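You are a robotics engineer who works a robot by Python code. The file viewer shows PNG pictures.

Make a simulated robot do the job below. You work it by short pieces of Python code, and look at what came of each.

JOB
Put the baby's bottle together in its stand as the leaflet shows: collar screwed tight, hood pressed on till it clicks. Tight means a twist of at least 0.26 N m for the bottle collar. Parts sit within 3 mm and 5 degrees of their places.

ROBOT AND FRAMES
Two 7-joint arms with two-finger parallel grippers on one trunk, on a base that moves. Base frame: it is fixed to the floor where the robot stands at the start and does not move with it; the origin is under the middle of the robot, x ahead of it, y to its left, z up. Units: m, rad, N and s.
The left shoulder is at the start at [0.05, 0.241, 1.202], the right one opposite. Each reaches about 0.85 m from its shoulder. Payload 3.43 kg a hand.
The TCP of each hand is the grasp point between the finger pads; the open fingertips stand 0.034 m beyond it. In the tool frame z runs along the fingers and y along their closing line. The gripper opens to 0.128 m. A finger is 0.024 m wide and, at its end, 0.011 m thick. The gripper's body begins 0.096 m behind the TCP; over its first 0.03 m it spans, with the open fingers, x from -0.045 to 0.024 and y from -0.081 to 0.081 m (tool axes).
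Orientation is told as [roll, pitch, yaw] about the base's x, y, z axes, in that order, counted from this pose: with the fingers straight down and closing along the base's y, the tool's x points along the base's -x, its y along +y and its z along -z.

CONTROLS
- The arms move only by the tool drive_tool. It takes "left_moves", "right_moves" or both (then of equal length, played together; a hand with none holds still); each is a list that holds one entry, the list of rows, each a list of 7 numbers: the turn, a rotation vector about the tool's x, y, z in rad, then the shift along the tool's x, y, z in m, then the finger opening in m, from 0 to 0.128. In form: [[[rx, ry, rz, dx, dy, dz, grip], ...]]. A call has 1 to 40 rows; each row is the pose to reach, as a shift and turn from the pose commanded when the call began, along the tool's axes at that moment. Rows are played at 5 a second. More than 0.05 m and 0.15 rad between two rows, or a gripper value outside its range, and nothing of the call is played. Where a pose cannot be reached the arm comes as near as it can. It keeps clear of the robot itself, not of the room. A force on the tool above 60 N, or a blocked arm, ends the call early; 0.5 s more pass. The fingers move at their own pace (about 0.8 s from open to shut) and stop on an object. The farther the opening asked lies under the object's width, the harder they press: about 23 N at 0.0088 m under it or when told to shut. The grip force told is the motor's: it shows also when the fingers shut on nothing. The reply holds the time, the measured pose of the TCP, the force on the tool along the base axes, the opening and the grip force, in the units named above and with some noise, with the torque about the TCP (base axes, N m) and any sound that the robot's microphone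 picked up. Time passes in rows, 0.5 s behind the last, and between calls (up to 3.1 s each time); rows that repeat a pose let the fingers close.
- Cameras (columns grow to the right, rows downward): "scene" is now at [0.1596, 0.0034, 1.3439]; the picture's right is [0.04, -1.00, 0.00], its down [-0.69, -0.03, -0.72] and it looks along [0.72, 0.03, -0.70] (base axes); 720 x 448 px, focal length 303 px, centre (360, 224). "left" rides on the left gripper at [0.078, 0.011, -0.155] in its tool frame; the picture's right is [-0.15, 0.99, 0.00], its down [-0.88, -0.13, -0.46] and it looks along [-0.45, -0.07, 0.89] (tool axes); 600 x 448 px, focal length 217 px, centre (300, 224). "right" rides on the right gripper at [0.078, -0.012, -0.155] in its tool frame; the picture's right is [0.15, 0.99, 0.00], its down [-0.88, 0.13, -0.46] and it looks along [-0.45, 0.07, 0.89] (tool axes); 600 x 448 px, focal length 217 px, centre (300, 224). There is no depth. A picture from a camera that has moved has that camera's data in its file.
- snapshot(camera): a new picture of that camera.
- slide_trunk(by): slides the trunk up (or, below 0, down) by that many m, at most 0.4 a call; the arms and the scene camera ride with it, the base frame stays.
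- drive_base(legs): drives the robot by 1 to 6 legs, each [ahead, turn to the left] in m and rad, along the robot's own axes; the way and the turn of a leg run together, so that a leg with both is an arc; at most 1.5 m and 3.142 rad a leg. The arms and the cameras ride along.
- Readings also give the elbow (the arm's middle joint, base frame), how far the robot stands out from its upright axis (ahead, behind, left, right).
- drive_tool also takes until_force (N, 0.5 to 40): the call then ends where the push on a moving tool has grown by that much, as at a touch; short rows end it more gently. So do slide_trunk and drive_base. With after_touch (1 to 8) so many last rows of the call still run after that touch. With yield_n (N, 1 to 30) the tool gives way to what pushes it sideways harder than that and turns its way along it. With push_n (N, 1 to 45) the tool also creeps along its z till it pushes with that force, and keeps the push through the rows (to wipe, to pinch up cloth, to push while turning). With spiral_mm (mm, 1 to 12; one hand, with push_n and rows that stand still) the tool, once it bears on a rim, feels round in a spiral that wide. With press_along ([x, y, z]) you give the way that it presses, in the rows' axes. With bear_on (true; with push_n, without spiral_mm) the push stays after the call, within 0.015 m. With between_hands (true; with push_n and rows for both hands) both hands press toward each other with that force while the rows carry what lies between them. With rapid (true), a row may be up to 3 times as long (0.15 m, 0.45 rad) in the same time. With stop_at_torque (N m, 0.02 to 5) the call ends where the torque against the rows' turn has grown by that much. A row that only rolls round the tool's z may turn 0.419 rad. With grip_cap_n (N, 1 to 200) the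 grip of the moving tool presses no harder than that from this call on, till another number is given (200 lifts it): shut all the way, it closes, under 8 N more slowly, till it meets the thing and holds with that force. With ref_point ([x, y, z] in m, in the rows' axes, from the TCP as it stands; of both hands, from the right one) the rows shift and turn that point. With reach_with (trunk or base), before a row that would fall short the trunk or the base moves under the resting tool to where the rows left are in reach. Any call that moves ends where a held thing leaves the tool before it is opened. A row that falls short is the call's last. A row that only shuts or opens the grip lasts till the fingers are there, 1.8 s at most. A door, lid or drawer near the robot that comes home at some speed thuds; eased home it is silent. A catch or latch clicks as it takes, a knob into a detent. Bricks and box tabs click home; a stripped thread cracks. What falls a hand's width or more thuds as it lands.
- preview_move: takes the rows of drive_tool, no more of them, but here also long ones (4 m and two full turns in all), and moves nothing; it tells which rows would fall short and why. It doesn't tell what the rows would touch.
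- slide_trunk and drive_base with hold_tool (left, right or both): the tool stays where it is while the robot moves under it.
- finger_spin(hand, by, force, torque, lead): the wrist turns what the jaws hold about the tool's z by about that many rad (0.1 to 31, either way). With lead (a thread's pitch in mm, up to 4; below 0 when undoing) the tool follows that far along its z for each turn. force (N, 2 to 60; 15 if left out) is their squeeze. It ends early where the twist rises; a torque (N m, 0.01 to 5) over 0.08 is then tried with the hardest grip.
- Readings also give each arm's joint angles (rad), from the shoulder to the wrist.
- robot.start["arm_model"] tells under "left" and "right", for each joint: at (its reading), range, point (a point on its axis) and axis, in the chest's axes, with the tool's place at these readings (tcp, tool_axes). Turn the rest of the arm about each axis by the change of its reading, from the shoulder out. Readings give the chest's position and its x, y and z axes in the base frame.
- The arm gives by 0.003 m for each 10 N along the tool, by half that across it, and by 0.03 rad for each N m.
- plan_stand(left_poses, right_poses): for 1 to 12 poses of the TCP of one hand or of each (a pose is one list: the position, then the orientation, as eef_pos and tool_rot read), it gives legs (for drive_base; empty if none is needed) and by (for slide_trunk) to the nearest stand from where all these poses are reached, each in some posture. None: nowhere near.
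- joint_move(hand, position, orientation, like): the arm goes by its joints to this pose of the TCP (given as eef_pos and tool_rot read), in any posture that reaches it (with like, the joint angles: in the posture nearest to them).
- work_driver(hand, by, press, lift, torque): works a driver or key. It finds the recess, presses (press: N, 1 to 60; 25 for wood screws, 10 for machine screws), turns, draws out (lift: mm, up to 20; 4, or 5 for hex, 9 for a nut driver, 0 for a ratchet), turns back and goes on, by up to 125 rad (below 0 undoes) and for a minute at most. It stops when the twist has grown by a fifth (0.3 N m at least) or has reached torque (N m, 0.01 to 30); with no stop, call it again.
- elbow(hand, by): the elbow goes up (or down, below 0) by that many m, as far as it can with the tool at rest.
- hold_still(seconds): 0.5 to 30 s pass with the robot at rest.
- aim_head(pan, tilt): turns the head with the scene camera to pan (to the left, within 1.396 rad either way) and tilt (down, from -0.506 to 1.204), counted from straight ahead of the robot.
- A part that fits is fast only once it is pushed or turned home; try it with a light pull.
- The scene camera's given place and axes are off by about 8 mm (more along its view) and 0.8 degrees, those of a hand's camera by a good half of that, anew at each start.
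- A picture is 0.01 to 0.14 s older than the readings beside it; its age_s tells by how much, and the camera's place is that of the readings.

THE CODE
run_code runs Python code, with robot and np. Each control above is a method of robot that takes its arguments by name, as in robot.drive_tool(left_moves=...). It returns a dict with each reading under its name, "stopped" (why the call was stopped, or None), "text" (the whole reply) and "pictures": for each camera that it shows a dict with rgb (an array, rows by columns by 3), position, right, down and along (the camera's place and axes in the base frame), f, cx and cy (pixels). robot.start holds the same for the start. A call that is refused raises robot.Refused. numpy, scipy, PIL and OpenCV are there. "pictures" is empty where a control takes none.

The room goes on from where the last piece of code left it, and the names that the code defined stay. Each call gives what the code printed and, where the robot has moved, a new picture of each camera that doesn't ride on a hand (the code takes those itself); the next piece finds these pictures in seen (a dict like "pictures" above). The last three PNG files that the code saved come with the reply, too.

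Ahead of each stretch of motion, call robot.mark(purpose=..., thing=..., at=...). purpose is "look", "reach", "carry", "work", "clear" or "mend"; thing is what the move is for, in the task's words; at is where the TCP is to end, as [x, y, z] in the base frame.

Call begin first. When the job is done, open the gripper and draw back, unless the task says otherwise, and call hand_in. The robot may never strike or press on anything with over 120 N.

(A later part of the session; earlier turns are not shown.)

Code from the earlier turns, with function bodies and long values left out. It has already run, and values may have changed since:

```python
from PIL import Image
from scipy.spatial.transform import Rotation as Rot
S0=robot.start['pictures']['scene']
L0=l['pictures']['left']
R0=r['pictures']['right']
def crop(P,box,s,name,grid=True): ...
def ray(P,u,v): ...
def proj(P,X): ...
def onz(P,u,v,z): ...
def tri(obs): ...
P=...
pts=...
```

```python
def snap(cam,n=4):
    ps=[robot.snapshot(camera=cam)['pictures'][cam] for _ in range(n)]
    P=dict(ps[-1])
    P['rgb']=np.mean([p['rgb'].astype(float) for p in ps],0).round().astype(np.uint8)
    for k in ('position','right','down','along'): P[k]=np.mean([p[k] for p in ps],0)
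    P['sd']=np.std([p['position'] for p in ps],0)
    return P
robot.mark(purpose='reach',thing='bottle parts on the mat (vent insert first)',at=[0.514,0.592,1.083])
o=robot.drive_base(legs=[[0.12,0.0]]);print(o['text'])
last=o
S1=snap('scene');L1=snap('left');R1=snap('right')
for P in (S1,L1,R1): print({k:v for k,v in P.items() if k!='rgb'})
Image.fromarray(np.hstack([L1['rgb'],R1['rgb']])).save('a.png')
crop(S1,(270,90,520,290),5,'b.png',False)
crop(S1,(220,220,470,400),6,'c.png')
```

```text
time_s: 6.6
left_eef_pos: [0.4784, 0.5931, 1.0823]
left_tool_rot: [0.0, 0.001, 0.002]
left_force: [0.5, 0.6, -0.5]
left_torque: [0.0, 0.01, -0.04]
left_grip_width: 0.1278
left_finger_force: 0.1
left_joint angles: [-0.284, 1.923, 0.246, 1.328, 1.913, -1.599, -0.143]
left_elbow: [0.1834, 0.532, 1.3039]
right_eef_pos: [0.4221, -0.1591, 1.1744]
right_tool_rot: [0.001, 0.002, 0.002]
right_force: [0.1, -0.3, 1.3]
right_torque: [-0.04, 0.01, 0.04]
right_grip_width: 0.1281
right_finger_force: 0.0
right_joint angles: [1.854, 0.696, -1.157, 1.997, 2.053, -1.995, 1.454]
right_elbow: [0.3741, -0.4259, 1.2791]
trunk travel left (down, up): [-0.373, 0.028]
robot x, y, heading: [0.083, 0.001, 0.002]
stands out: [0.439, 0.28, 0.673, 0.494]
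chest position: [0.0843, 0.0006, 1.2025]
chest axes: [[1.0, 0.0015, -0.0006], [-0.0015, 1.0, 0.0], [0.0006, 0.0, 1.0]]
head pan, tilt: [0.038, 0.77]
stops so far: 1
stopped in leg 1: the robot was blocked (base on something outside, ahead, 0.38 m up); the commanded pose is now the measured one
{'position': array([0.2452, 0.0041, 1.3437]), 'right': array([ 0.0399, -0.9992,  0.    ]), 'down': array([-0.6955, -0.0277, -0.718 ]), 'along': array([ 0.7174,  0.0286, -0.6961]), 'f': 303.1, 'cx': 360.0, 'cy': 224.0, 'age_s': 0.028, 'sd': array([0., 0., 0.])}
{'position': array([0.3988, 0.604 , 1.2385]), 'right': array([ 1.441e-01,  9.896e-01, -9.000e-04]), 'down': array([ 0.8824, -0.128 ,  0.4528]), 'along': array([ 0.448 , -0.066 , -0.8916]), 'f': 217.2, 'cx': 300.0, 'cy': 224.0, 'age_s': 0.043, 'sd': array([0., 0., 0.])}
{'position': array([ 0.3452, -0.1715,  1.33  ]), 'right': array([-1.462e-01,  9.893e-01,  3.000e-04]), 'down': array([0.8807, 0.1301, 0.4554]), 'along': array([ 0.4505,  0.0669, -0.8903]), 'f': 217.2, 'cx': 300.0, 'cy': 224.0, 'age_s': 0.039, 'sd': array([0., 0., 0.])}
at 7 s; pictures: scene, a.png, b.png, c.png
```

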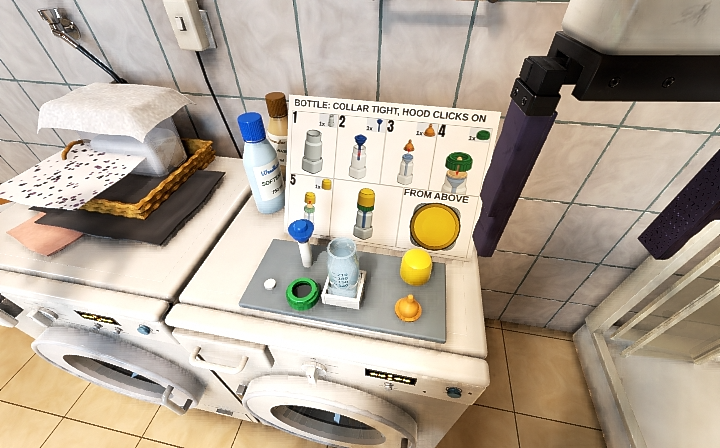

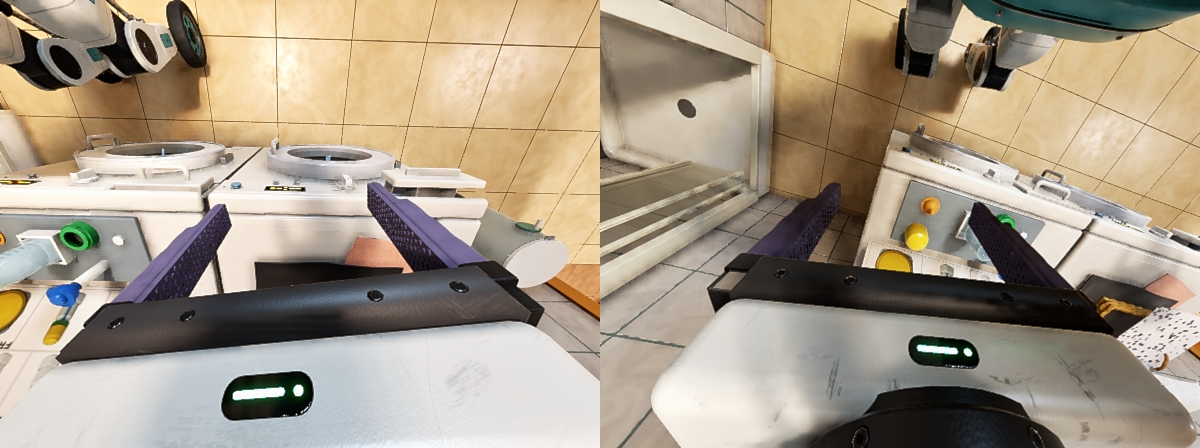

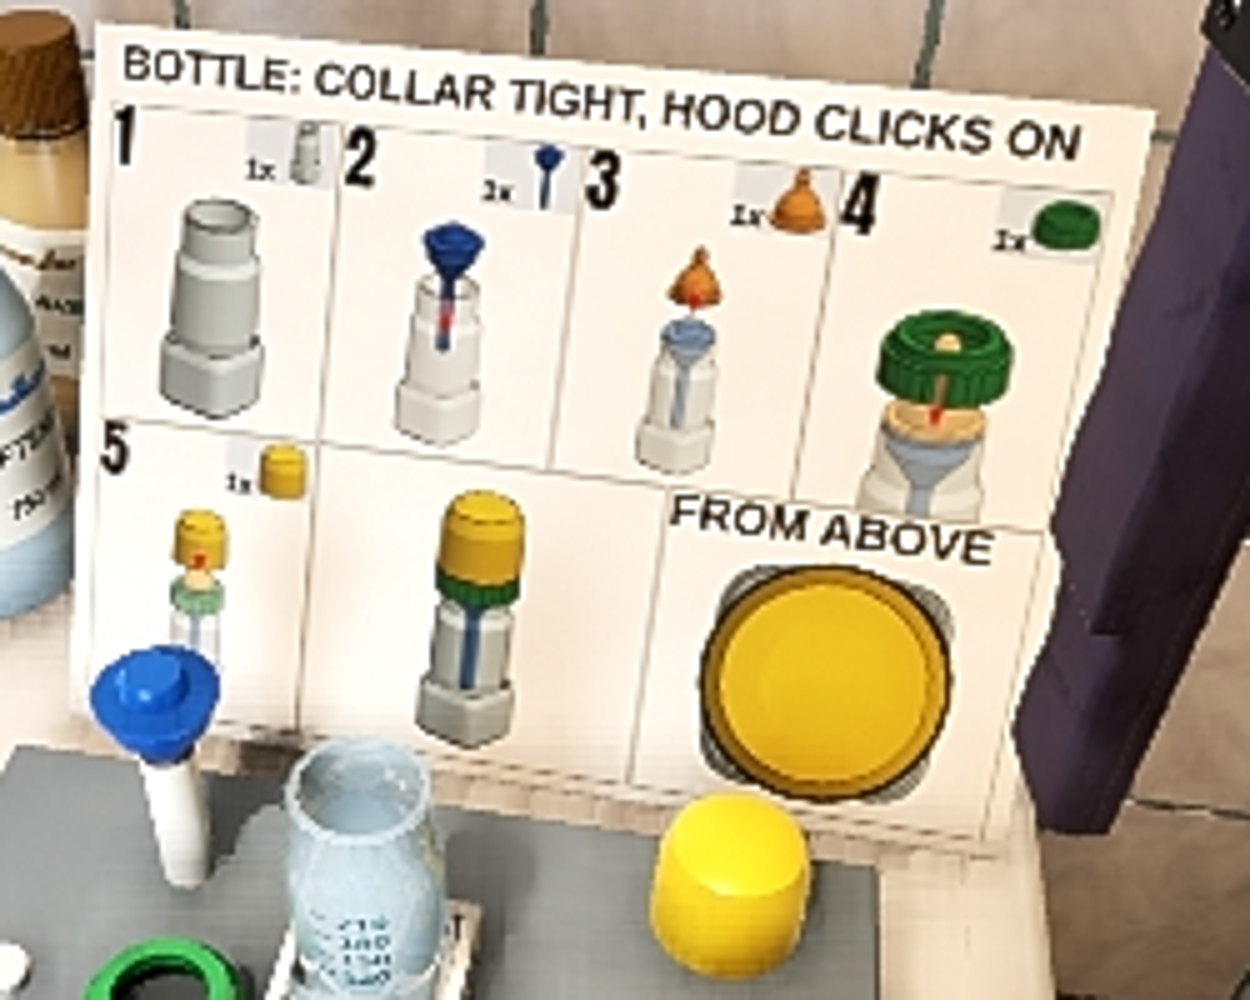

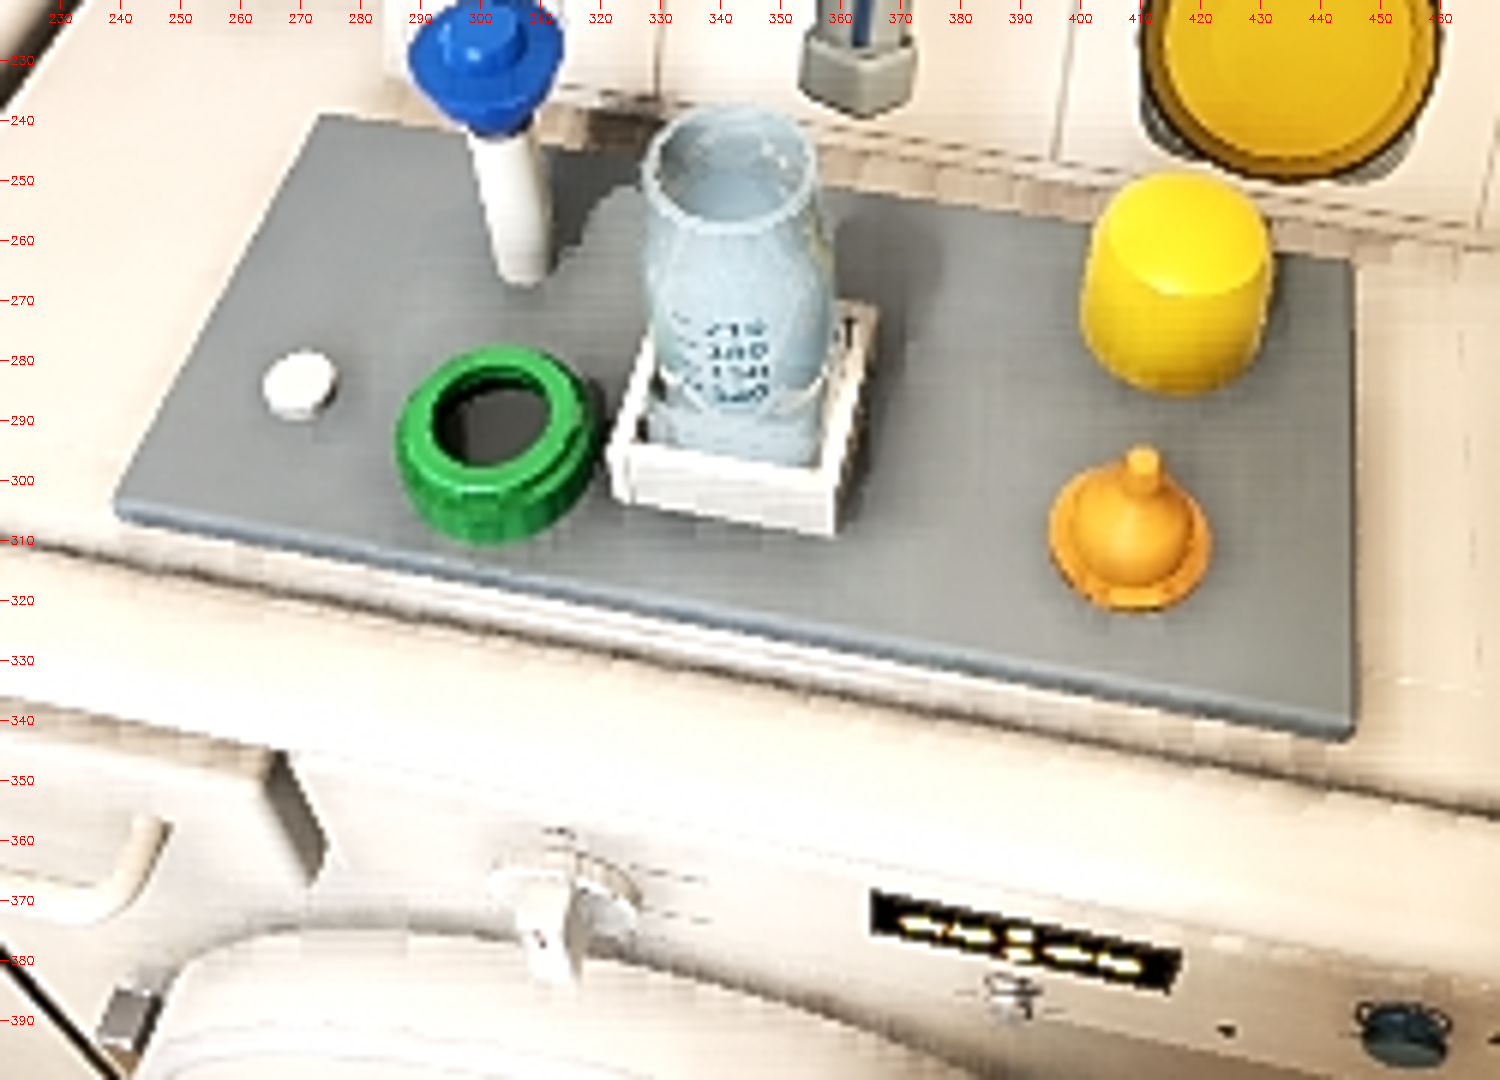

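```python
D0=np.diag([-1.,1,-1])
def Rtool(rpy): return Rot.from_euler('xyz',rpy).as_matrix()@D0
AM=robot.start['arm_model']
def fk(h,q):
    m=AM[h];p=np.array(m['tcp']);R=np.array(m['tool_axes']).T
    for i in range(6,-1,-1):
        a=np.array(m['axis'][i]);a=a/np.linalg.norm(a);Q=Rot.from_rotvec(a*(q[i]-m['at'][i])).as_matrix();c=np.array(m['point'][i])
        p=c+Q@(p-c);R=Q@R
    return p,R
cmd={'left':[np.array([0.478,0.593,1.0825]),Rtool([0,0,0.0015]),0.128],'right':[np.array([0.4215,-0.159,1.1748]),Rtool([0,0,0.0015]),0.128]}
def path(h,wps,yaw=None,grip=None,vmax=0.04,blend=0.03,gspan=(0,0.8),rspan=(0,1),Rend=None,nmin=3):
    p0,Rc,g0=cmd[h]
    pts=[p0]+[np.array(w,float) for w in wps]
    dense=[pts[0]]
    for i in range(1,len(pts)-1):
        a,b,c=pts[i-1],pts[i],pts[i+1]
        bl=blend[i-1] if np.ndim(blend) else blend
        r1=min(bl,np.linalg.norm(b-a)*(0.5 if i>1 else 1));r2=min(bl,np.linalg.norm(c-b)*(0.5 if i<len(pts)-2 else 1))
        A=b+(a-b)/np.linalg.norm(a-b)*r1;C=b+(c-b)/np.linalg.norm(c-b)*r2
        for t in np.linspace(0,1,15): dense.append((1-t)**2*A+2*t*(1-t)*b+t*t*C)
    dense.append(pts[-1]);dense=np.array(dense)
    s=np.r_[0,np.cumsum(np.linalg.norm(np.diff(dense,axis=0),axis=1)+1e-12)]
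    R1_=Rend if Rend is not None else (Rc if yaw is None else Rtool([0,0,yaw]))
    rv=Rot.from_matrix(Rc.T@R1_).as_rotvec()
    n=int(max(nmin,np.ceil(1.5*s[-1]/vmax),np.ceil(1.5*np.linalg.norm(rv)/0.13/(rspan[1]-rspan[0]))))
    rows=[]
    g1=g0 if grip is None else grip
    for k in range(1,n+1):
        t=k/n;u=3*t*t-2*t**3
        p=np.array([np.interp(u*s[-1],s,dense[:,j]) for j in range(3)])
        ur=np.clip((u-rspan[0])/(rspan[1]-rspan[0]),0,1);ug=np.clip((t-gspan[0])/(gspan[1]-gspan[0]),0,1)
        rows.append([float(x) for x in (*(rv*ur),*(Rc.T@(p-p0)),g0+(g1-g0)*ug)])
    return rows
LOG=[]
def show(o,h):
    global last; last=o; LOG.append((h,{k:v for k,v in o.items() if k!='pictures'},[np.copy(c) for c in cmd[h]]))
    other='right' if h=='left' else 'left'
    print('\n'.join(x for x in o['text'].split('\n') if not x.startswith((other+'_','stands','chest axes','head'))))
    p,R=fk(h,o[h+'_joint angles']);print('cmd',cmd[h][0].round(4),'fk',(p+[0.0843,0.0006,1.23-o['trunk travel left (down, up)'][1]]).round(4),Rot.from_matrix(R@D0).as_euler('xyz').round(4))
def play(h,rows,**kw):
    o=robot.drive_tool(**{h+'_moves':[rows]},**kw)
    p0,Rc,g=cmd[h];r=rows[-1]
    if o['stopped'] is None and not any(k in kw for k in('push_n','yield_n')):
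        cmd[h]=[p0+Rc@np.array(r[3:6]),Rc@Rot.from_rotvec(r[:3]).as_matrix(),r[6]]
    else:
        cmd[h]=[np.array(o[h+'_eef_pos']),Rtool(o[h+'_tool_rot']),r[6]]
    show(o,h);return o
def prev(h,wps,yaw=0):
    p0,Rc,g=cmd[h];rv=Rot.from_matrix(Rc.T@Rtool([0,0,yaw])).as_rotvec()
    rows=[[float(x) for x in (*rv,*(Rc.T@(np.array(w)-p0)),g)] for w in wps]
    print(robot.preview_move(**{h+'_moves':[rows]})['text'])
prev('left',[[0.635,0.13,1.06],[0.635,0.13,0.985],[0.635,0.13,1.12],[0.574,0.047,1.125],[0.574,0.047,1.0],[0.574,0.047,1.06],[0.56,0.25,1.06],[0.56,0.125,0.885]])
prev('right',[[0.535,-0.07,1.0],[0.535,-0.07,0.9],[0.535,-0.07,1.06],[0.574,0.047,1.07],[0.574,0.047,1.02],[0.61,-0.09,1.06],[0.61,-0.09,0.9],[0.61,-0.09,1.1],[0.574,0.047,1.1]])
for nm,P,o_,h in (('L',L1,last,'left'),('R',R1,last,'right')):
    Rt=Rtool(o_[h+'_tool_rot']);t=np.array(o_[h+'_eef_pos'])
    print(nm,Rt.T@(P['position']-t),Rt.T@P['right'],Rt.T@P['down'],Rt.T@P['along'])
    for sy in (-1,1):
        for sx in (1,-1): print(sy,sx,proj(P,t+Rt@[0.012*sx,0.064*sy,0.034]).round(1),proj(P,t+Rt@[0.012*sx,0.075*sy,0.034]).round(1))
crop(L1,(170,170,430,270),6,'a.png');crop(R1,(170,170,430,270),6,'b.png');crop(L1,(0,200,160,330),8,'c.png')
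```

```text
left hand would fall short: row 1, 2, 3, 4, 5, 6, 7, 8 (row 1: joint 1, 2 at its end (1 is at the shoulder); short by 0.072 m and 0.0 rad; another posture of the arm reaches the last pose; with reach_with the robot looks for a place from which the rows are in reach)
every row is in reach
L [ 0.0797342   0.01105918 -0.15612034] [-1.46079737e-01  9.89309821e-01  7.53920664e-04] [-0.88168899 -0.12976454 -0.45368192] [-0.44875848 -0.06689587  0.89115169]
-1 1 [231.9 206.2] [220.7 207.8]
-1 -1 [238.8 228.4] [228.1 229.8]
1 1 [369.1 187. ] [381.4 185.3]
1 -1 [369.1 211.2] [380.9 209.6]
R [ 0.07723569 -0.01209072 -0.15545801] [1.44221420e-01 9.89589938e-01 9.78032888e-04] [-0.88004588  0.12879544 -0.45703244] [-0.4524126   0.06510944  0.88946251]
-1 1 [232.4 184. ] [219.9 182.2]
-1 -1 [232.3 208.4] [220.5 206.9]
1 1 [370.7 203.3] [382.1 204.8]
1 -1 [363.6 225.8] [374.4 227.2]
at 7 s; pictures: scene, a.png, b.png, c.png
```

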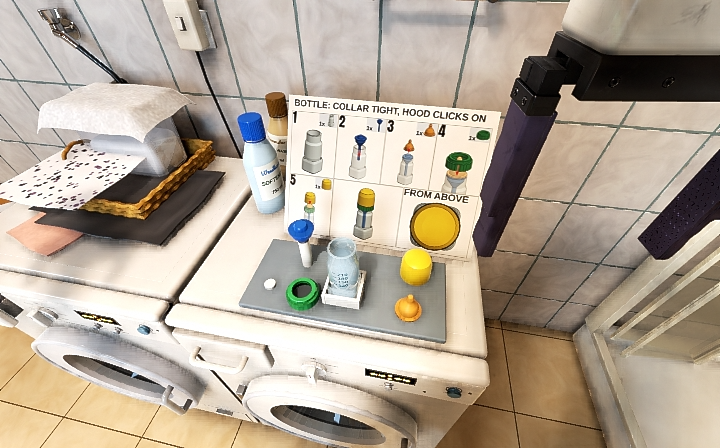

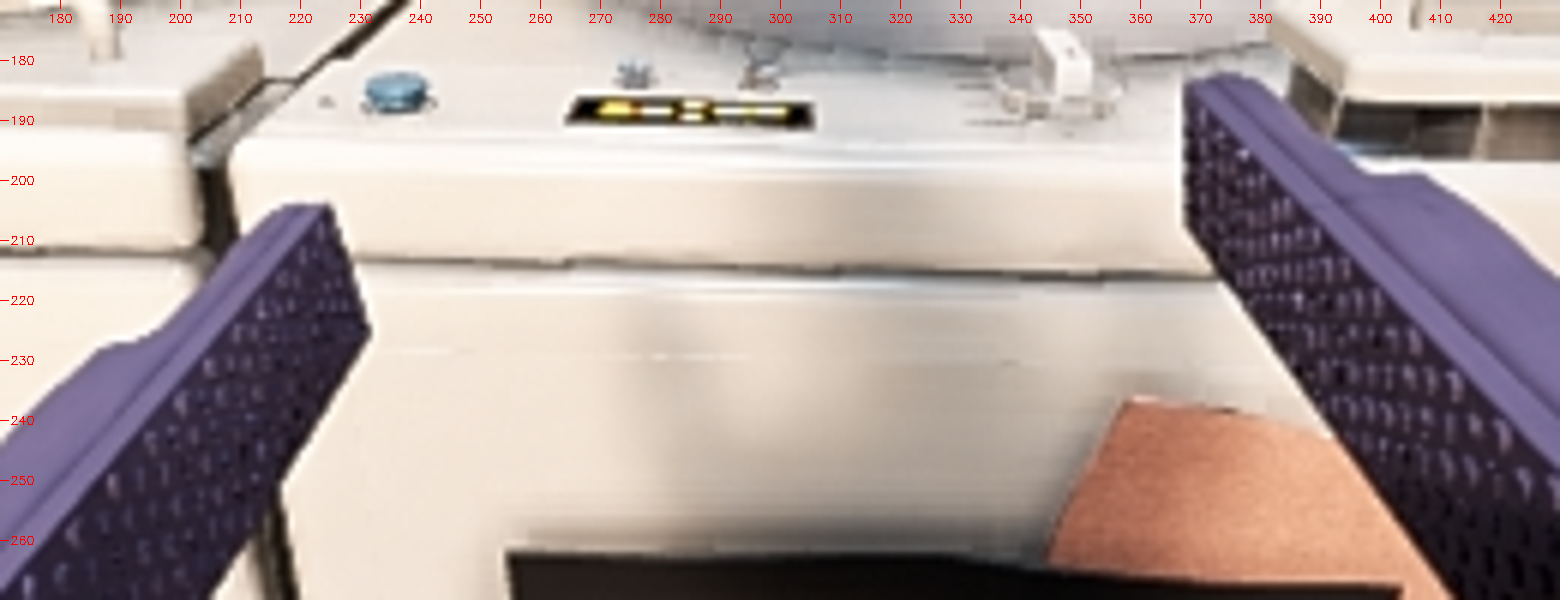

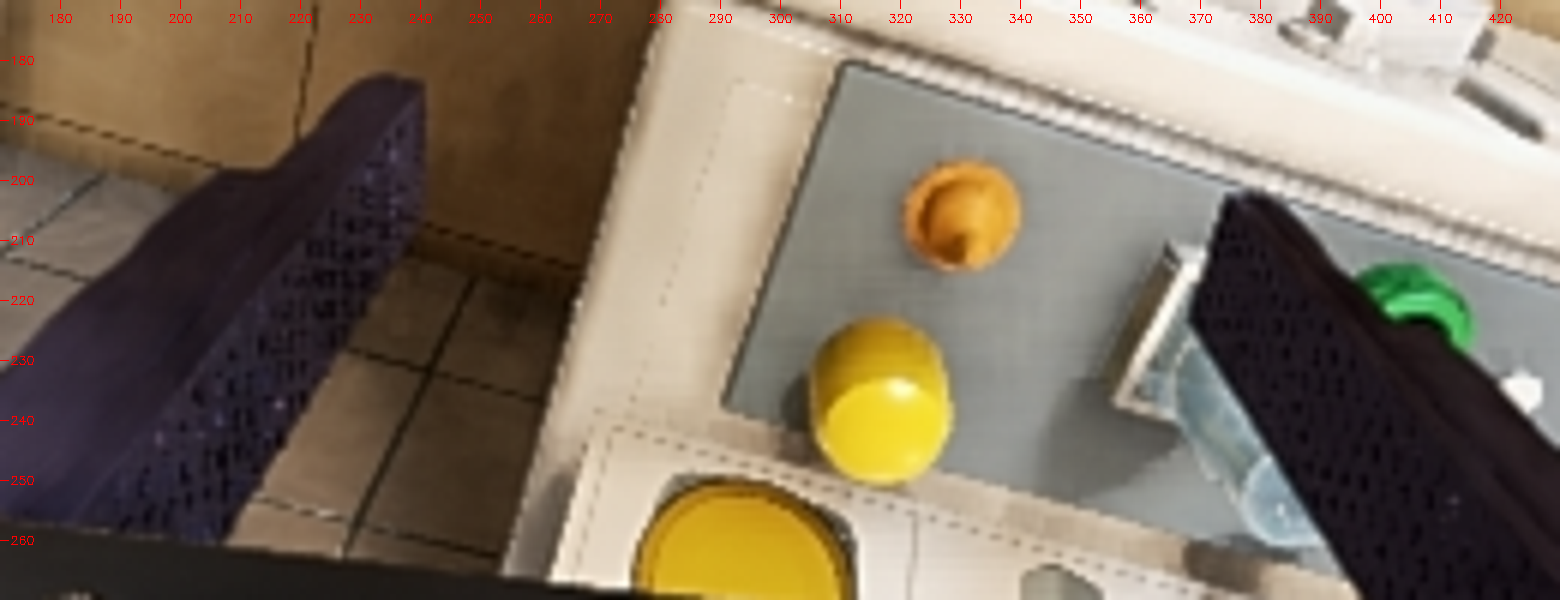

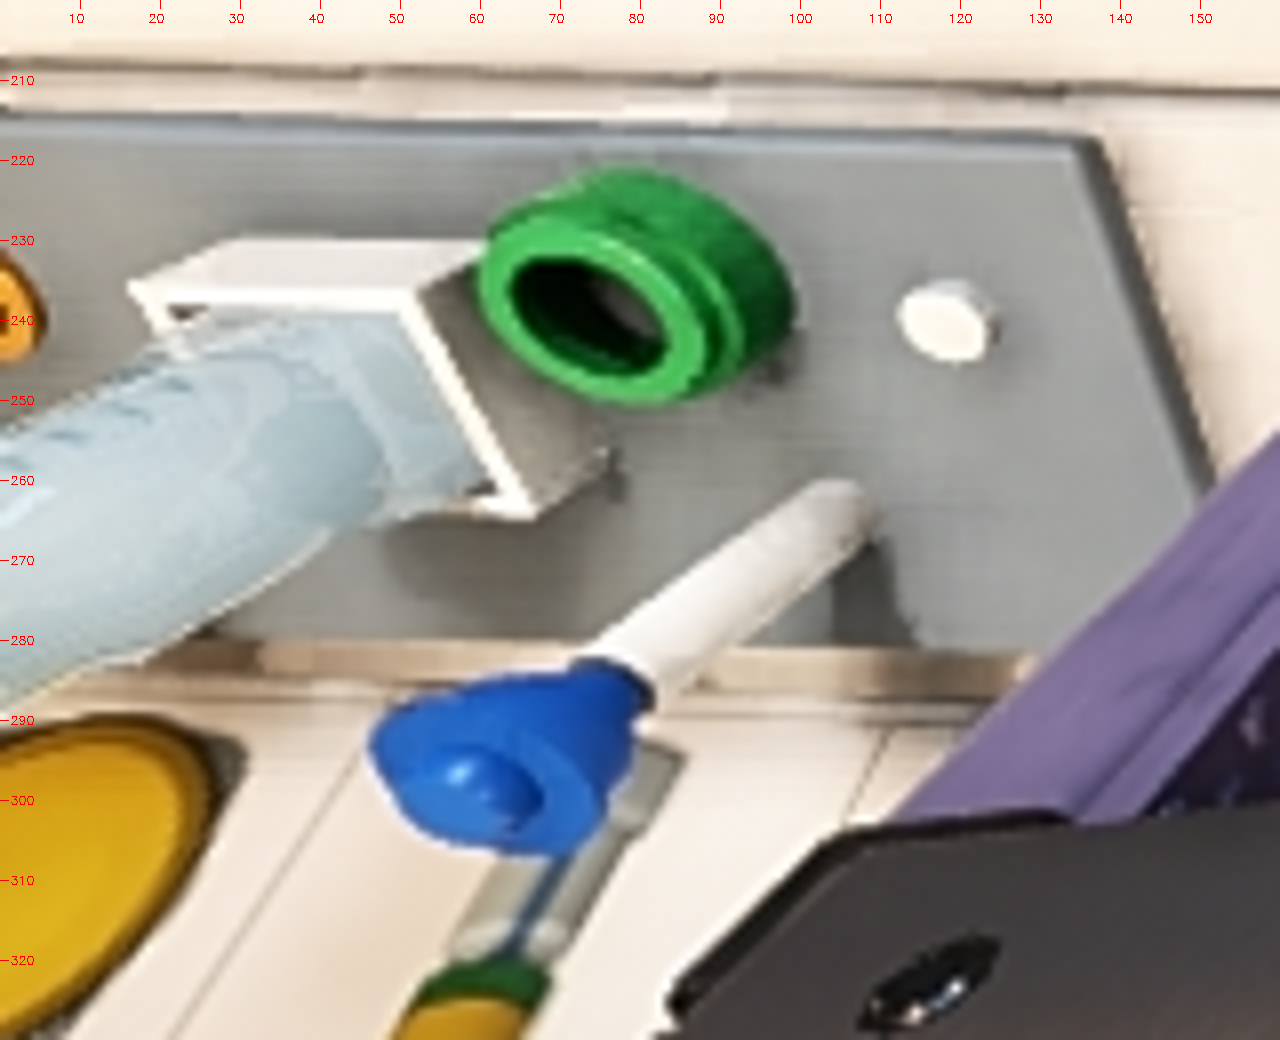

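```python
from scipy.optimize import least_squares
print(tri([(S1,301,229),(L1,61,297.5),(S0,307.5,199.5)]))
prev('right',[[0.56,0.125,1.06],[0.56,0.125,0.885],[0.635,0.13,1.06],[0.635,0.13,0.985],[0.635,0.13,1.12]])
CH=np.array([0.0843,0.0006,1.202])
def elb(h,q):
    m=AM[h];p=np.array(m['point'][3])
    for i in range(2,-1,-1):
        a=np.array(m['axis'][i]);Q=Rot.from_rotvec(a*(q[i]-m['at'][i])).as_matrix();c=np.array(m['point'][i]);p=c+Q@(p-c)
    return p+CH
def ik(h,p,yaw,q0,ez=None):
    lo,hi=np.array(AM[h]['range']).T
    def f(q):
        a,R=fk(h,q);r=[*(a+CH-p)*10,*Rot.from_matrix(R@Rtool([0,0,yaw]).T).as_rotvec()*3]
        if ez is not None:r.append((elb(h,q)[2]-ez)*0.3)
        return r
    s=least_squares(f,np.clip(q0,lo+.02,hi-.02),bounds=(lo+.01,hi-.01));return s.x,np.abs(s.fun[:6]).max()
q0=np.array(last['left_joint angles'])
rng=np.random.default_rng(0);lo,hi=np.array(AM['left']['range']).T
sol=[]
for i in range(25):
    q,e=ik('left',np.array([0.62,0.14,1.07]),-0.15,rng.uniform(lo,hi),1.25)
    if e<2e-3 and not any(np.abs(q-s).max()<0.1 for s in sol): sol.append(q)
for q in sol:
    print(q.round(2),elb('left',q).round(2))
    for t in np.linspace(0,1,7):
        a,R=fk('left',q0+(q-q0)*t);print('   ',(a+CH).round(3),R[:,2].round(2))
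```

```text
(array([0.63373016, 0.12876027, 0.94817166]), [array([-0.3,  0.6]), array([-0.6,  1.6]), array([0.1, 0.8])])
right hand would fall short: row 3, 4, 5 (row 3: the arm would meet the robot's body; short by 0.126 m and 0.0 rad; no clear posture reaches the last pose from here; it does with the base 0.1 m ahead and 0.0 to the left; it does with the tool turned by [0.367, -0.367, 0.0] rad about the base axes; with reach_with the robot looks for a place from which the rows are in reach)
[ 1.73  0.44 -1.49  1.32 -1.47  1.75 -2.4 ] [0.42 0.36 1.25]
    [0.478 0.593 1.083] [ 0. -0. -1.]
    [0.545 0.736 1.058] [ 0.45  0.39 -0.8 ]
    [0.655 0.732 1.085] [ 0.82  0.45 -0.35]
    [0.765 0.535 1.152] [ 0.99 -0.05  0.1 ]
    [0.75  0.24  1.182] [ 0.62 -0.78  0.12]
    [0.643 0.076 1.105] [ 0.02 -0.86 -0.51]
    [0.62 0.14 1.07] [-0.  0. -1.]
[ 1.73  0.44 -1.49  1.32  1.68 -1.75  0.74] [0.42 0.36 1.25]
    [0.478 0.593 1.083] [ 0. -0. -1.]
    [0.445 0.596 1.016] [ 0.03 -0.2  -0.98]
    [0.466 0.533 0.951] [ 0.02 -0.4  -0.92]
    [0.52  0.427 0.926] [-0.05 -0.51 -0.86]
    [0.573 0.309 0.949] [-0.13 -0.48 -0.86]
    [0.605 0.207 1.003] [-0.15 -0.3  -0.94]
    [0.62 0.14 1.07] [-0.  0. -1.]
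at 7 s; pictures: scene
```

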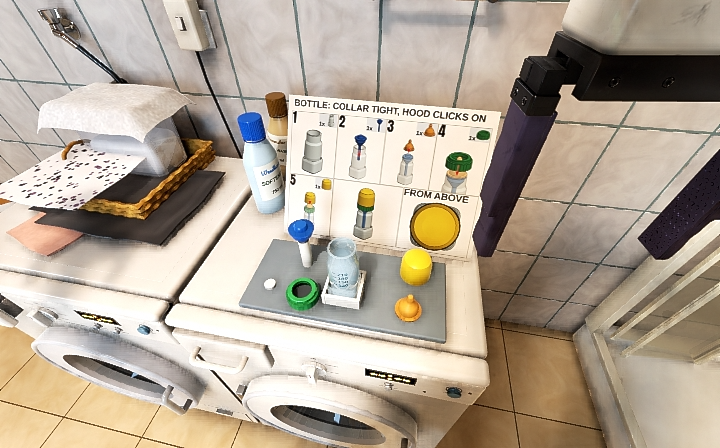

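```python
for k,o in {'leaf TL':[(S0,296,80),(S1,289.3,95)],'leaf TR':[(S0,487,94),(S1,501,111.5)],'cap':[(S0,260,100.5),(S1,249,116.5)],'cloth corner':[(S0,63,109),(S1,37,128)],'cloth corner2':[(S0,203,92),(S1,192,101)]}.items(): print(k,tri(o))
q0=np.array(last['left_joint angles'])
for tgt in ([0.58,0.15,1.08],[0.58,0.15,1.12],[0.5,0.35,1.08],[0.46,0.5,1.08]):
  for ez in (1.2,1.25,1.3,1.35):
    q,e=ik('left',np.array(tgt),-0.15,np.array([1.73,0.44,-1.49,1.32,1.68,-1.75,0.74]),ez)
    pp=np.array([fk('left',q0+(q-q0)*t)[0]+CH for t in np.linspace(0,1,15)])
    print(tgt,ez,q.round(2),round(e,4),pp[:,2].min().round(3))
```

```text
leaf TL (array([0.85553642, 0.17092715, 1.10670057]), [array([0.3, 0.2]), array([-0.3, -0.2])])
leaf TR (array([ 0.78886868, -0.22844534,  1.10831971]), [array([ 0.3, -0.2]), array([-0.3,  0.2])])
cap (array([0.83770885, 0.25618955, 1.06798956]), [array([-0.1, -0.1]), array([0.2, 0.1])])
cloth corner (array([0.81773854, 0.71067866, 1.04657161]), [array([1.4, 1.1]), array([-1.7, -1.2])])
cloth corner2 (array([1.1926902 , 0.57886131, 0.95028675]), [array([-0.3, -0.3]), array([0.4, 0.4])])
[0.58, 0.15, 1.08] 1.2 [ 1.53  0.5  -1.15  1.52  1.52 -1.97  0.86] 0.0 0.945
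[0.58, 0.15, 1.08] 1.25 [ 1.74  0.55 -1.45  1.52  1.71 -1.78  0.85] 0.0 0.95
[0.58, 0.15, 1.08] 1.3 [ 1.95  0.54 -1.75  1.52  1.89 -1.6   0.81] 0.0 0.951
[0.58, 0.15, 1.08] 1.35 [ 2.15  0.48 -2.06  1.52  2.1  -1.42  0.73] 0.0 0.949
[0.58, 0.15, 1.12] 1.2 [ 1.65  0.48 -1.18  1.47  1.6  -2.    0.85] 0.0003 0.962
[0.58, 0.15, 1.12] 1.25 [ 1.72  0.51 -1.3   1.47  1.67 -1.92  0.85] 0.0 0.964
[0.58, 0.15, 1.12] 1.3 [ 1.93  0.53 -1.62  1.47  1.87 -1.74  0.81] 0.0 0.965
[0.58, 0.15, 1.12] 1.35 [ 2.15  0.49 -1.94  1.47  2.08 -1.56  0.73] 0.0 0.963
[0.5, 0.35, 1.08] 1.2 [ 1.49  1.15 -1.1   1.86  1.66 -1.96  0.57] 0.0 1.019
[0.5, 0.35, 1.08] 1.25 [ 1.94  1.18 -1.66  1.86  1.78 -1.78  0.54] 0.0 1.011
[0.5, 0.35, 1.08] 1.3 [ 2.36  1.12 -2.18  1.86  1.91 -1.6   0.49] 0.0 0.997
[0.5, 0.35, 1.08] 1.35 [ 2.62  0.99 -2.55  1.86  2.05 -1.43  0.41] 0.0 0.981
[0.46, 0.5, 1.08] 1.2 [ 1.29  1.46 -0.9   1.71  1.59 -1.97  0.1 ] 0.0 1.056
[0.46, 0.5, 1.08] 1.25 [ 2.77  1.42 -2.54  1.71  1.75 -1.78  0.08] 0.0 1.013
[0.46, 0.5, 1.08] 1.3 [ 2.79  1.42 -2.56  1.71  1.75 -1.78  0.08] 0.0005 1.013
[0.46, 0.5, 1.08] 1.35 [ 2.79  1.42 -2.56  1.71  1.75 -1.78  0.08] 0.0011 1.013
at 7 s; pictures: none, as the robot has not moved
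```

```python
S0['o']=L0['o']=R0['o']={k:v for k,v in robot.start.items() if k not in('pictures','arm_model')}
S1['o']=L1['o']=R1['o']={k:v for k,v in last.items() if k!='pictures'}
for P,c in ((S0,'scene'),(S1,'scene'),(L0,'left'),(L1,'left'),(R0,'right'),(R1,'right')): P['cam']=c
def shot(cam):
    P=snap(cam);P['cam']=cam;P['o']={k:v for k,v in last.items() if k!='pictures'};return P
robot.mark(purpose='reach',thing='blue vent insert',at=[0.58,0.15,1.08])
try:
    o=robot.joint_move(hand='left',position=[0.58,0.15,1.08],orientation=[0,0,-0.15],like=[1.65,0.53,-1.33,1.52,1.63,-1.85,0.85])
    cmd['left']=[np.array([0.58,0.15,1.08]),Rtool([0,0,-0.15]),0.128];show(o,'left')
    S2=shot('scene');L2=shot('left');R2=shot('right')
    crop(L2,(0,0,600,448),2,'a.png')
except robot.Refused as e: print('refused',e)
```

```text
time_s: 10.7
left_eef_pos: [0.5797, 0.1487, 1.0803]
left_tool_rot: [-0.001, 0.002, -0.148]
left_force: [-0.2, -0.5, 0.2]
left_torque: [0.04, -0.01, -0.01]
left_grip_width: 0.1278
left_finger_force: 0.0
left_joint angles: [1.658, 0.531, -1.33, 1.52, 1.637, -1.861, 0.859]
left_elbow: [0.4098, 0.3805, 1.2275]
trunk travel left (down, up): [-0.373, 0.028]
robot x, y, heading: [0.0831, 0.001, 0.002]
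chest position: [0.0846, 0.0006, 1.1995]
stops so far: 1
cmd [0.58 0.15 1.08] fk [0.5796 0.1498 1.0813] [ 0.      0.0036 -0.1491]
at 11 s; pictures: scene, a.png
```

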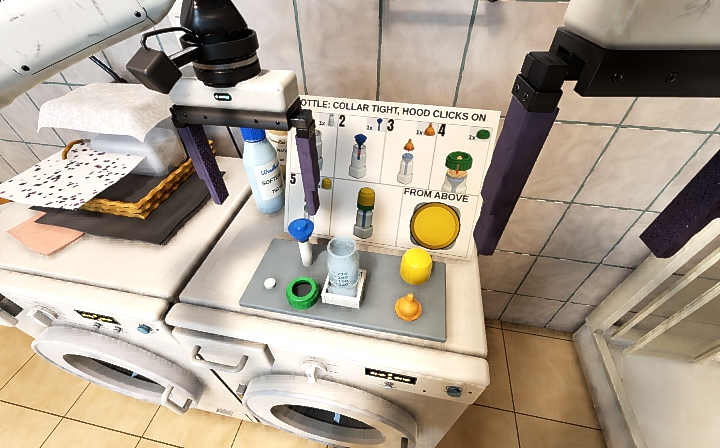

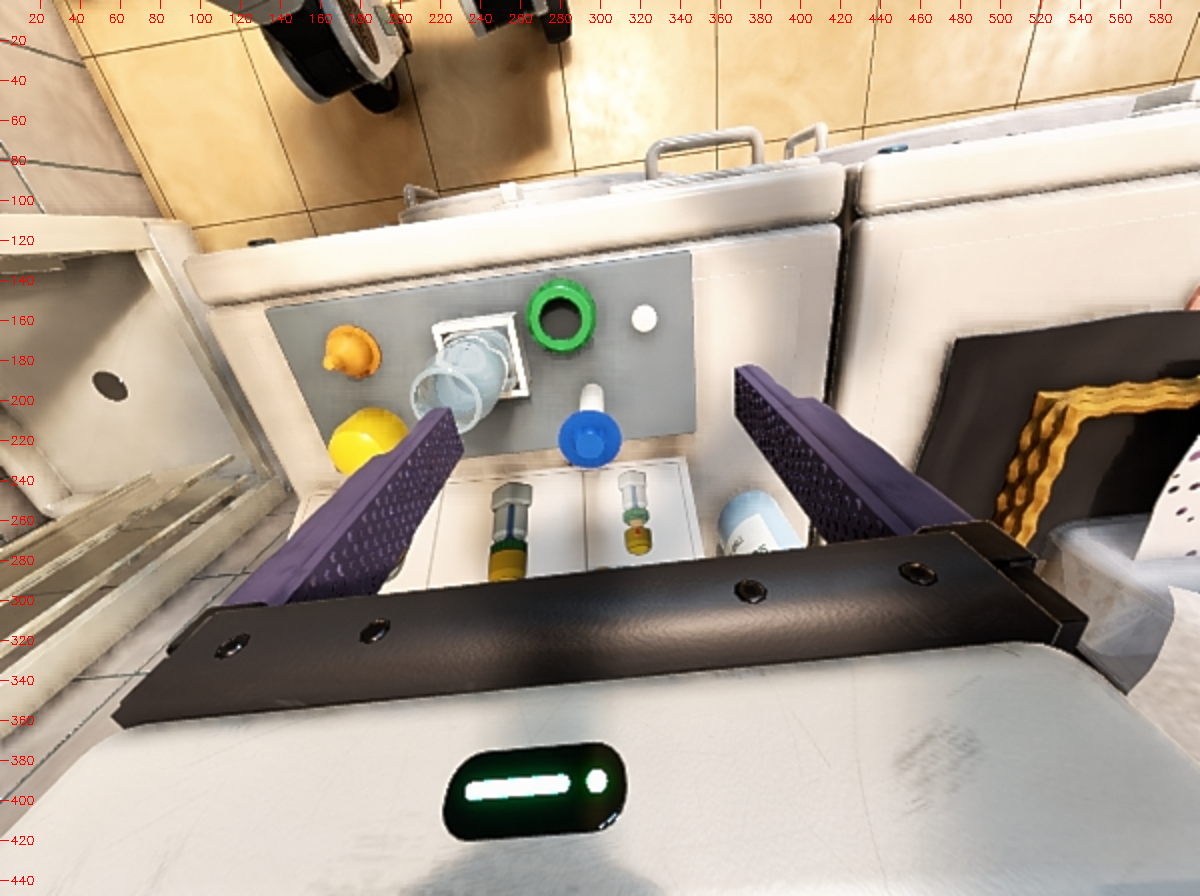

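```python
crop(L2,(120,120,250,245),10,'a.png');crop(L2,(240,115,380,245),10,'b.png');crop(S2,(200,180,350,320),9,'c.png')
```

```text
at 11 s; pictures: a.png, b.png, c.png
```

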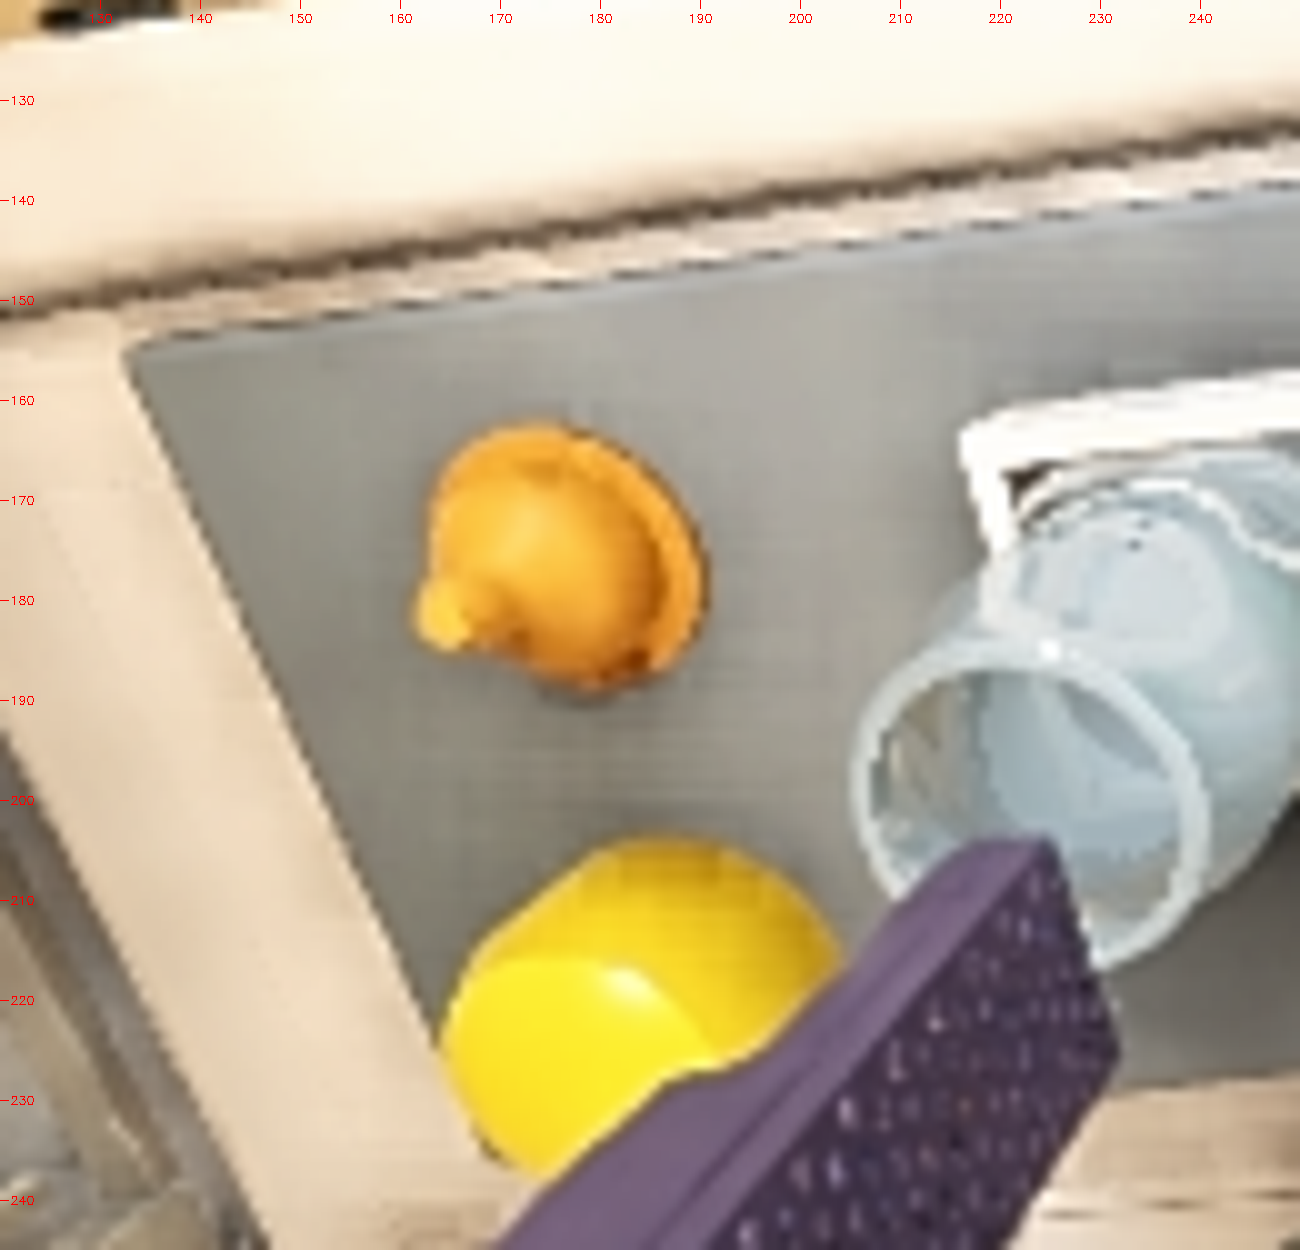

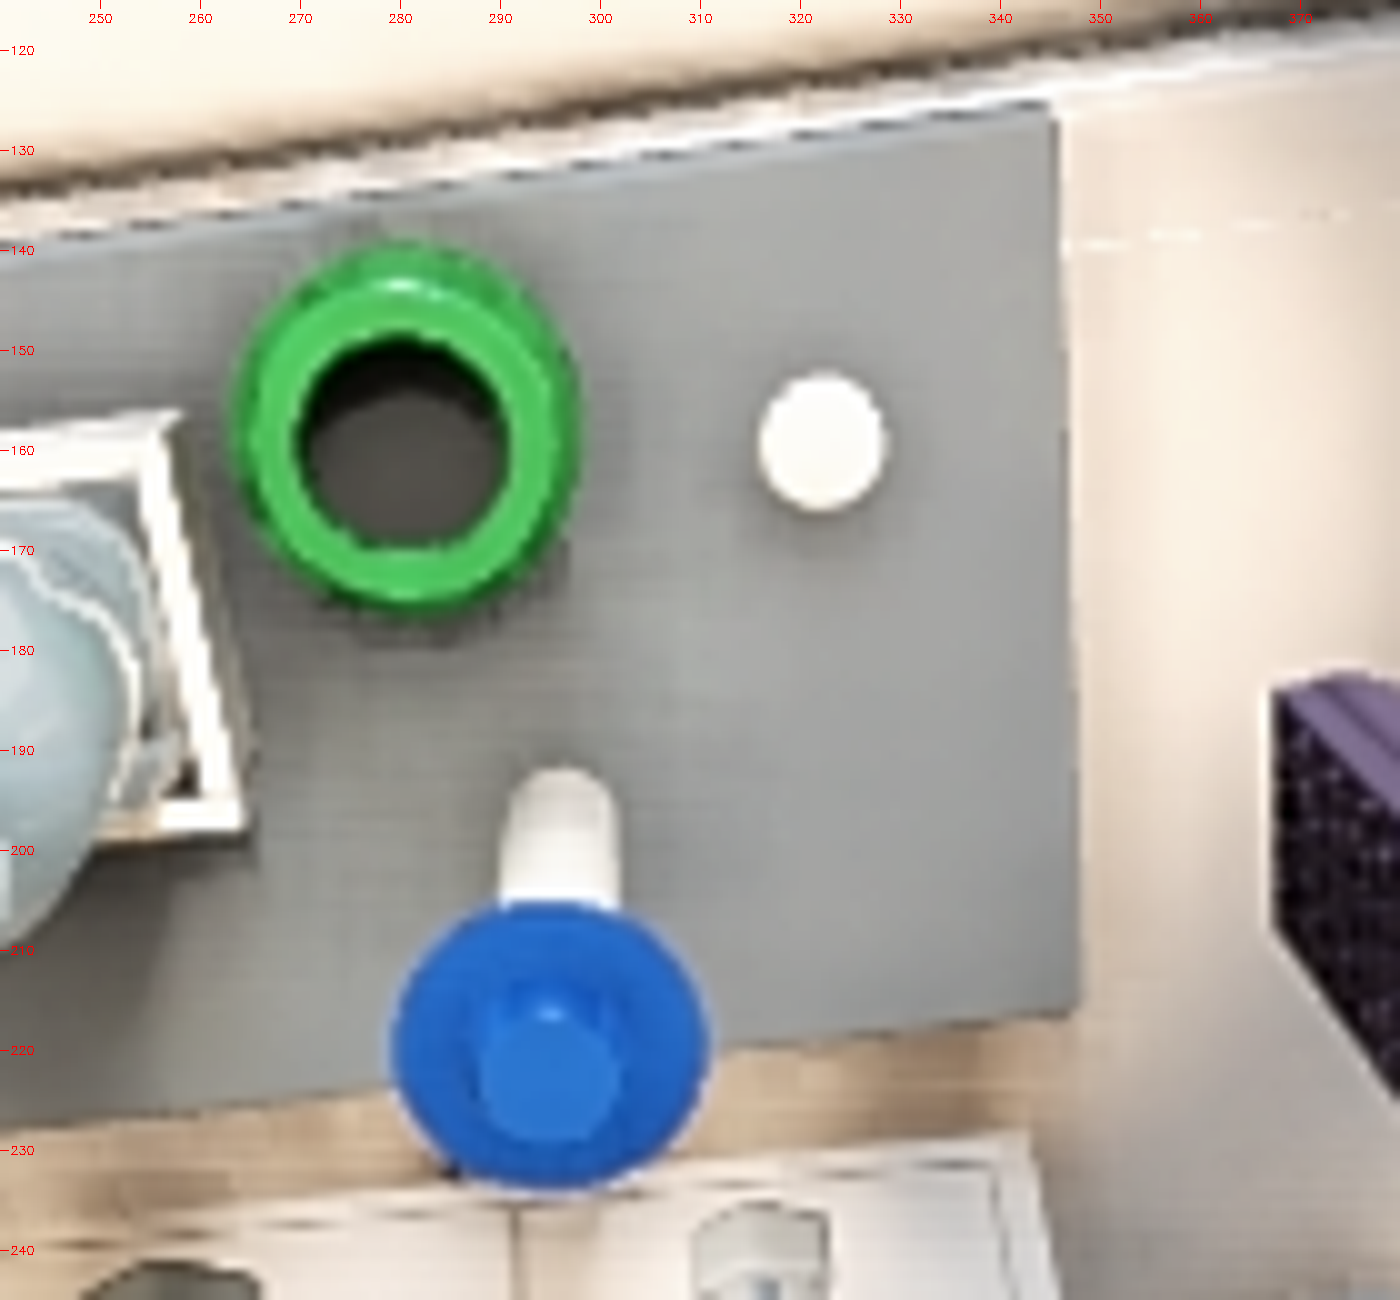

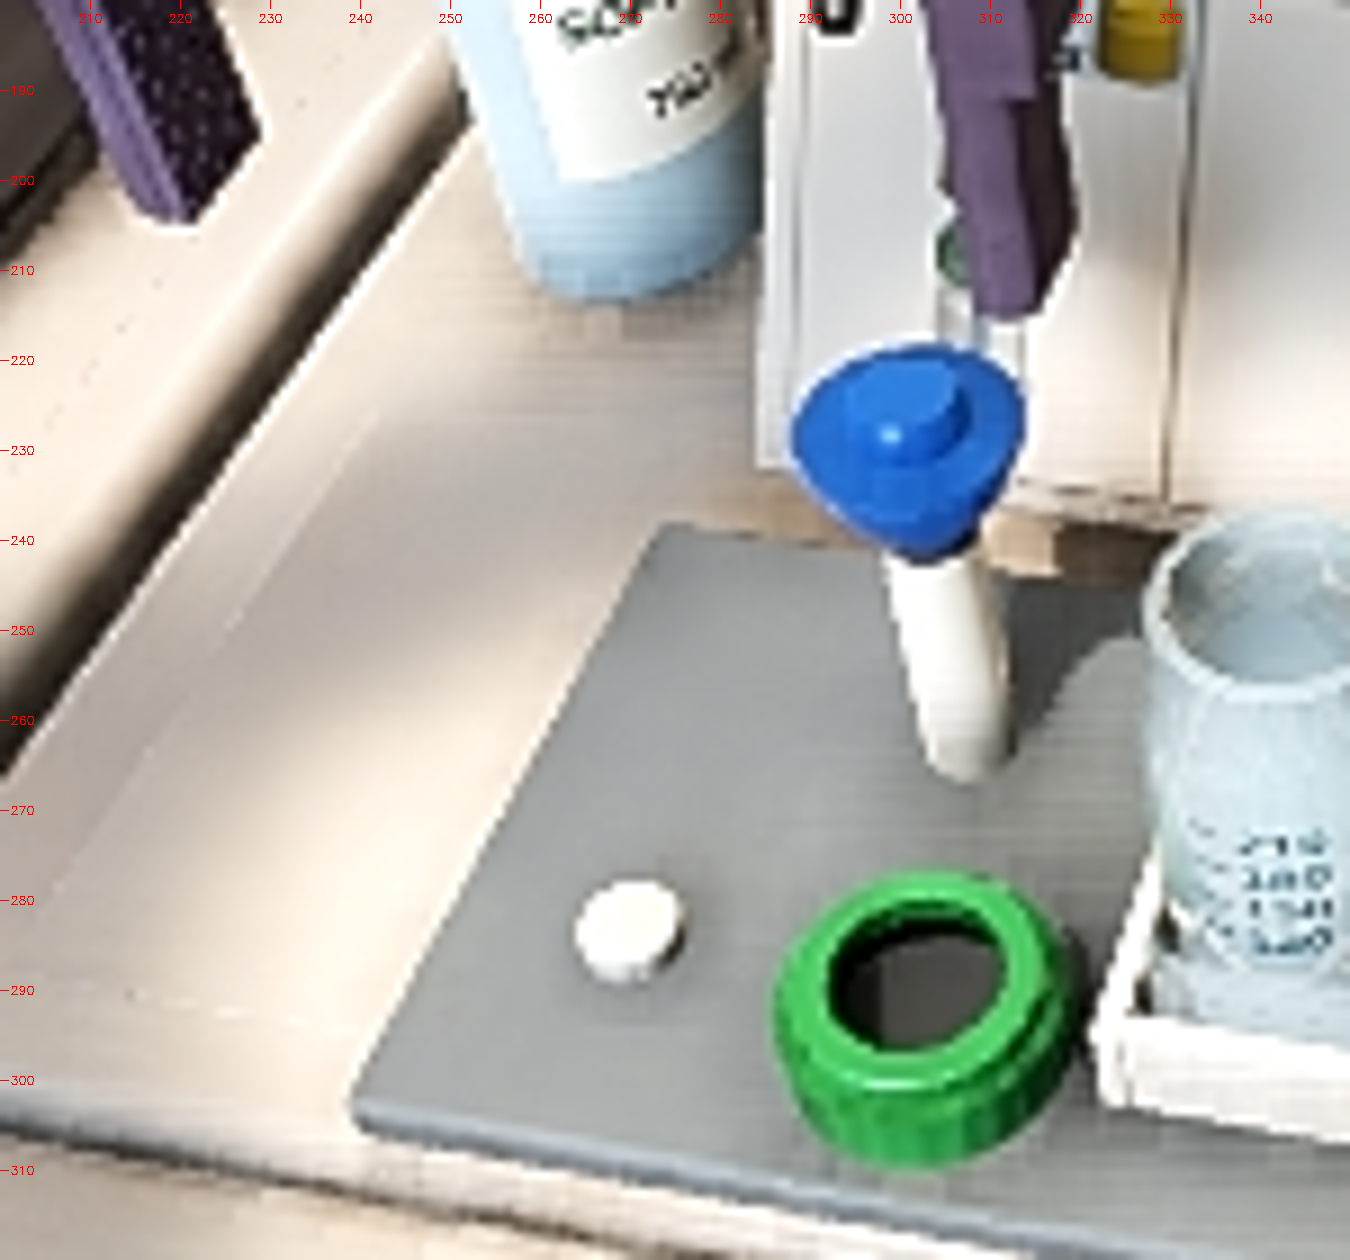

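```python
crop(S2,(315,225,505,350),8,'a.png');crop(S2,(620,190,720,280),8,'b.png');crop(R2,(280,170,430,270),10,'c.png')
```

```text
at 11 s; pictures: a.png, b.png, c.png
```

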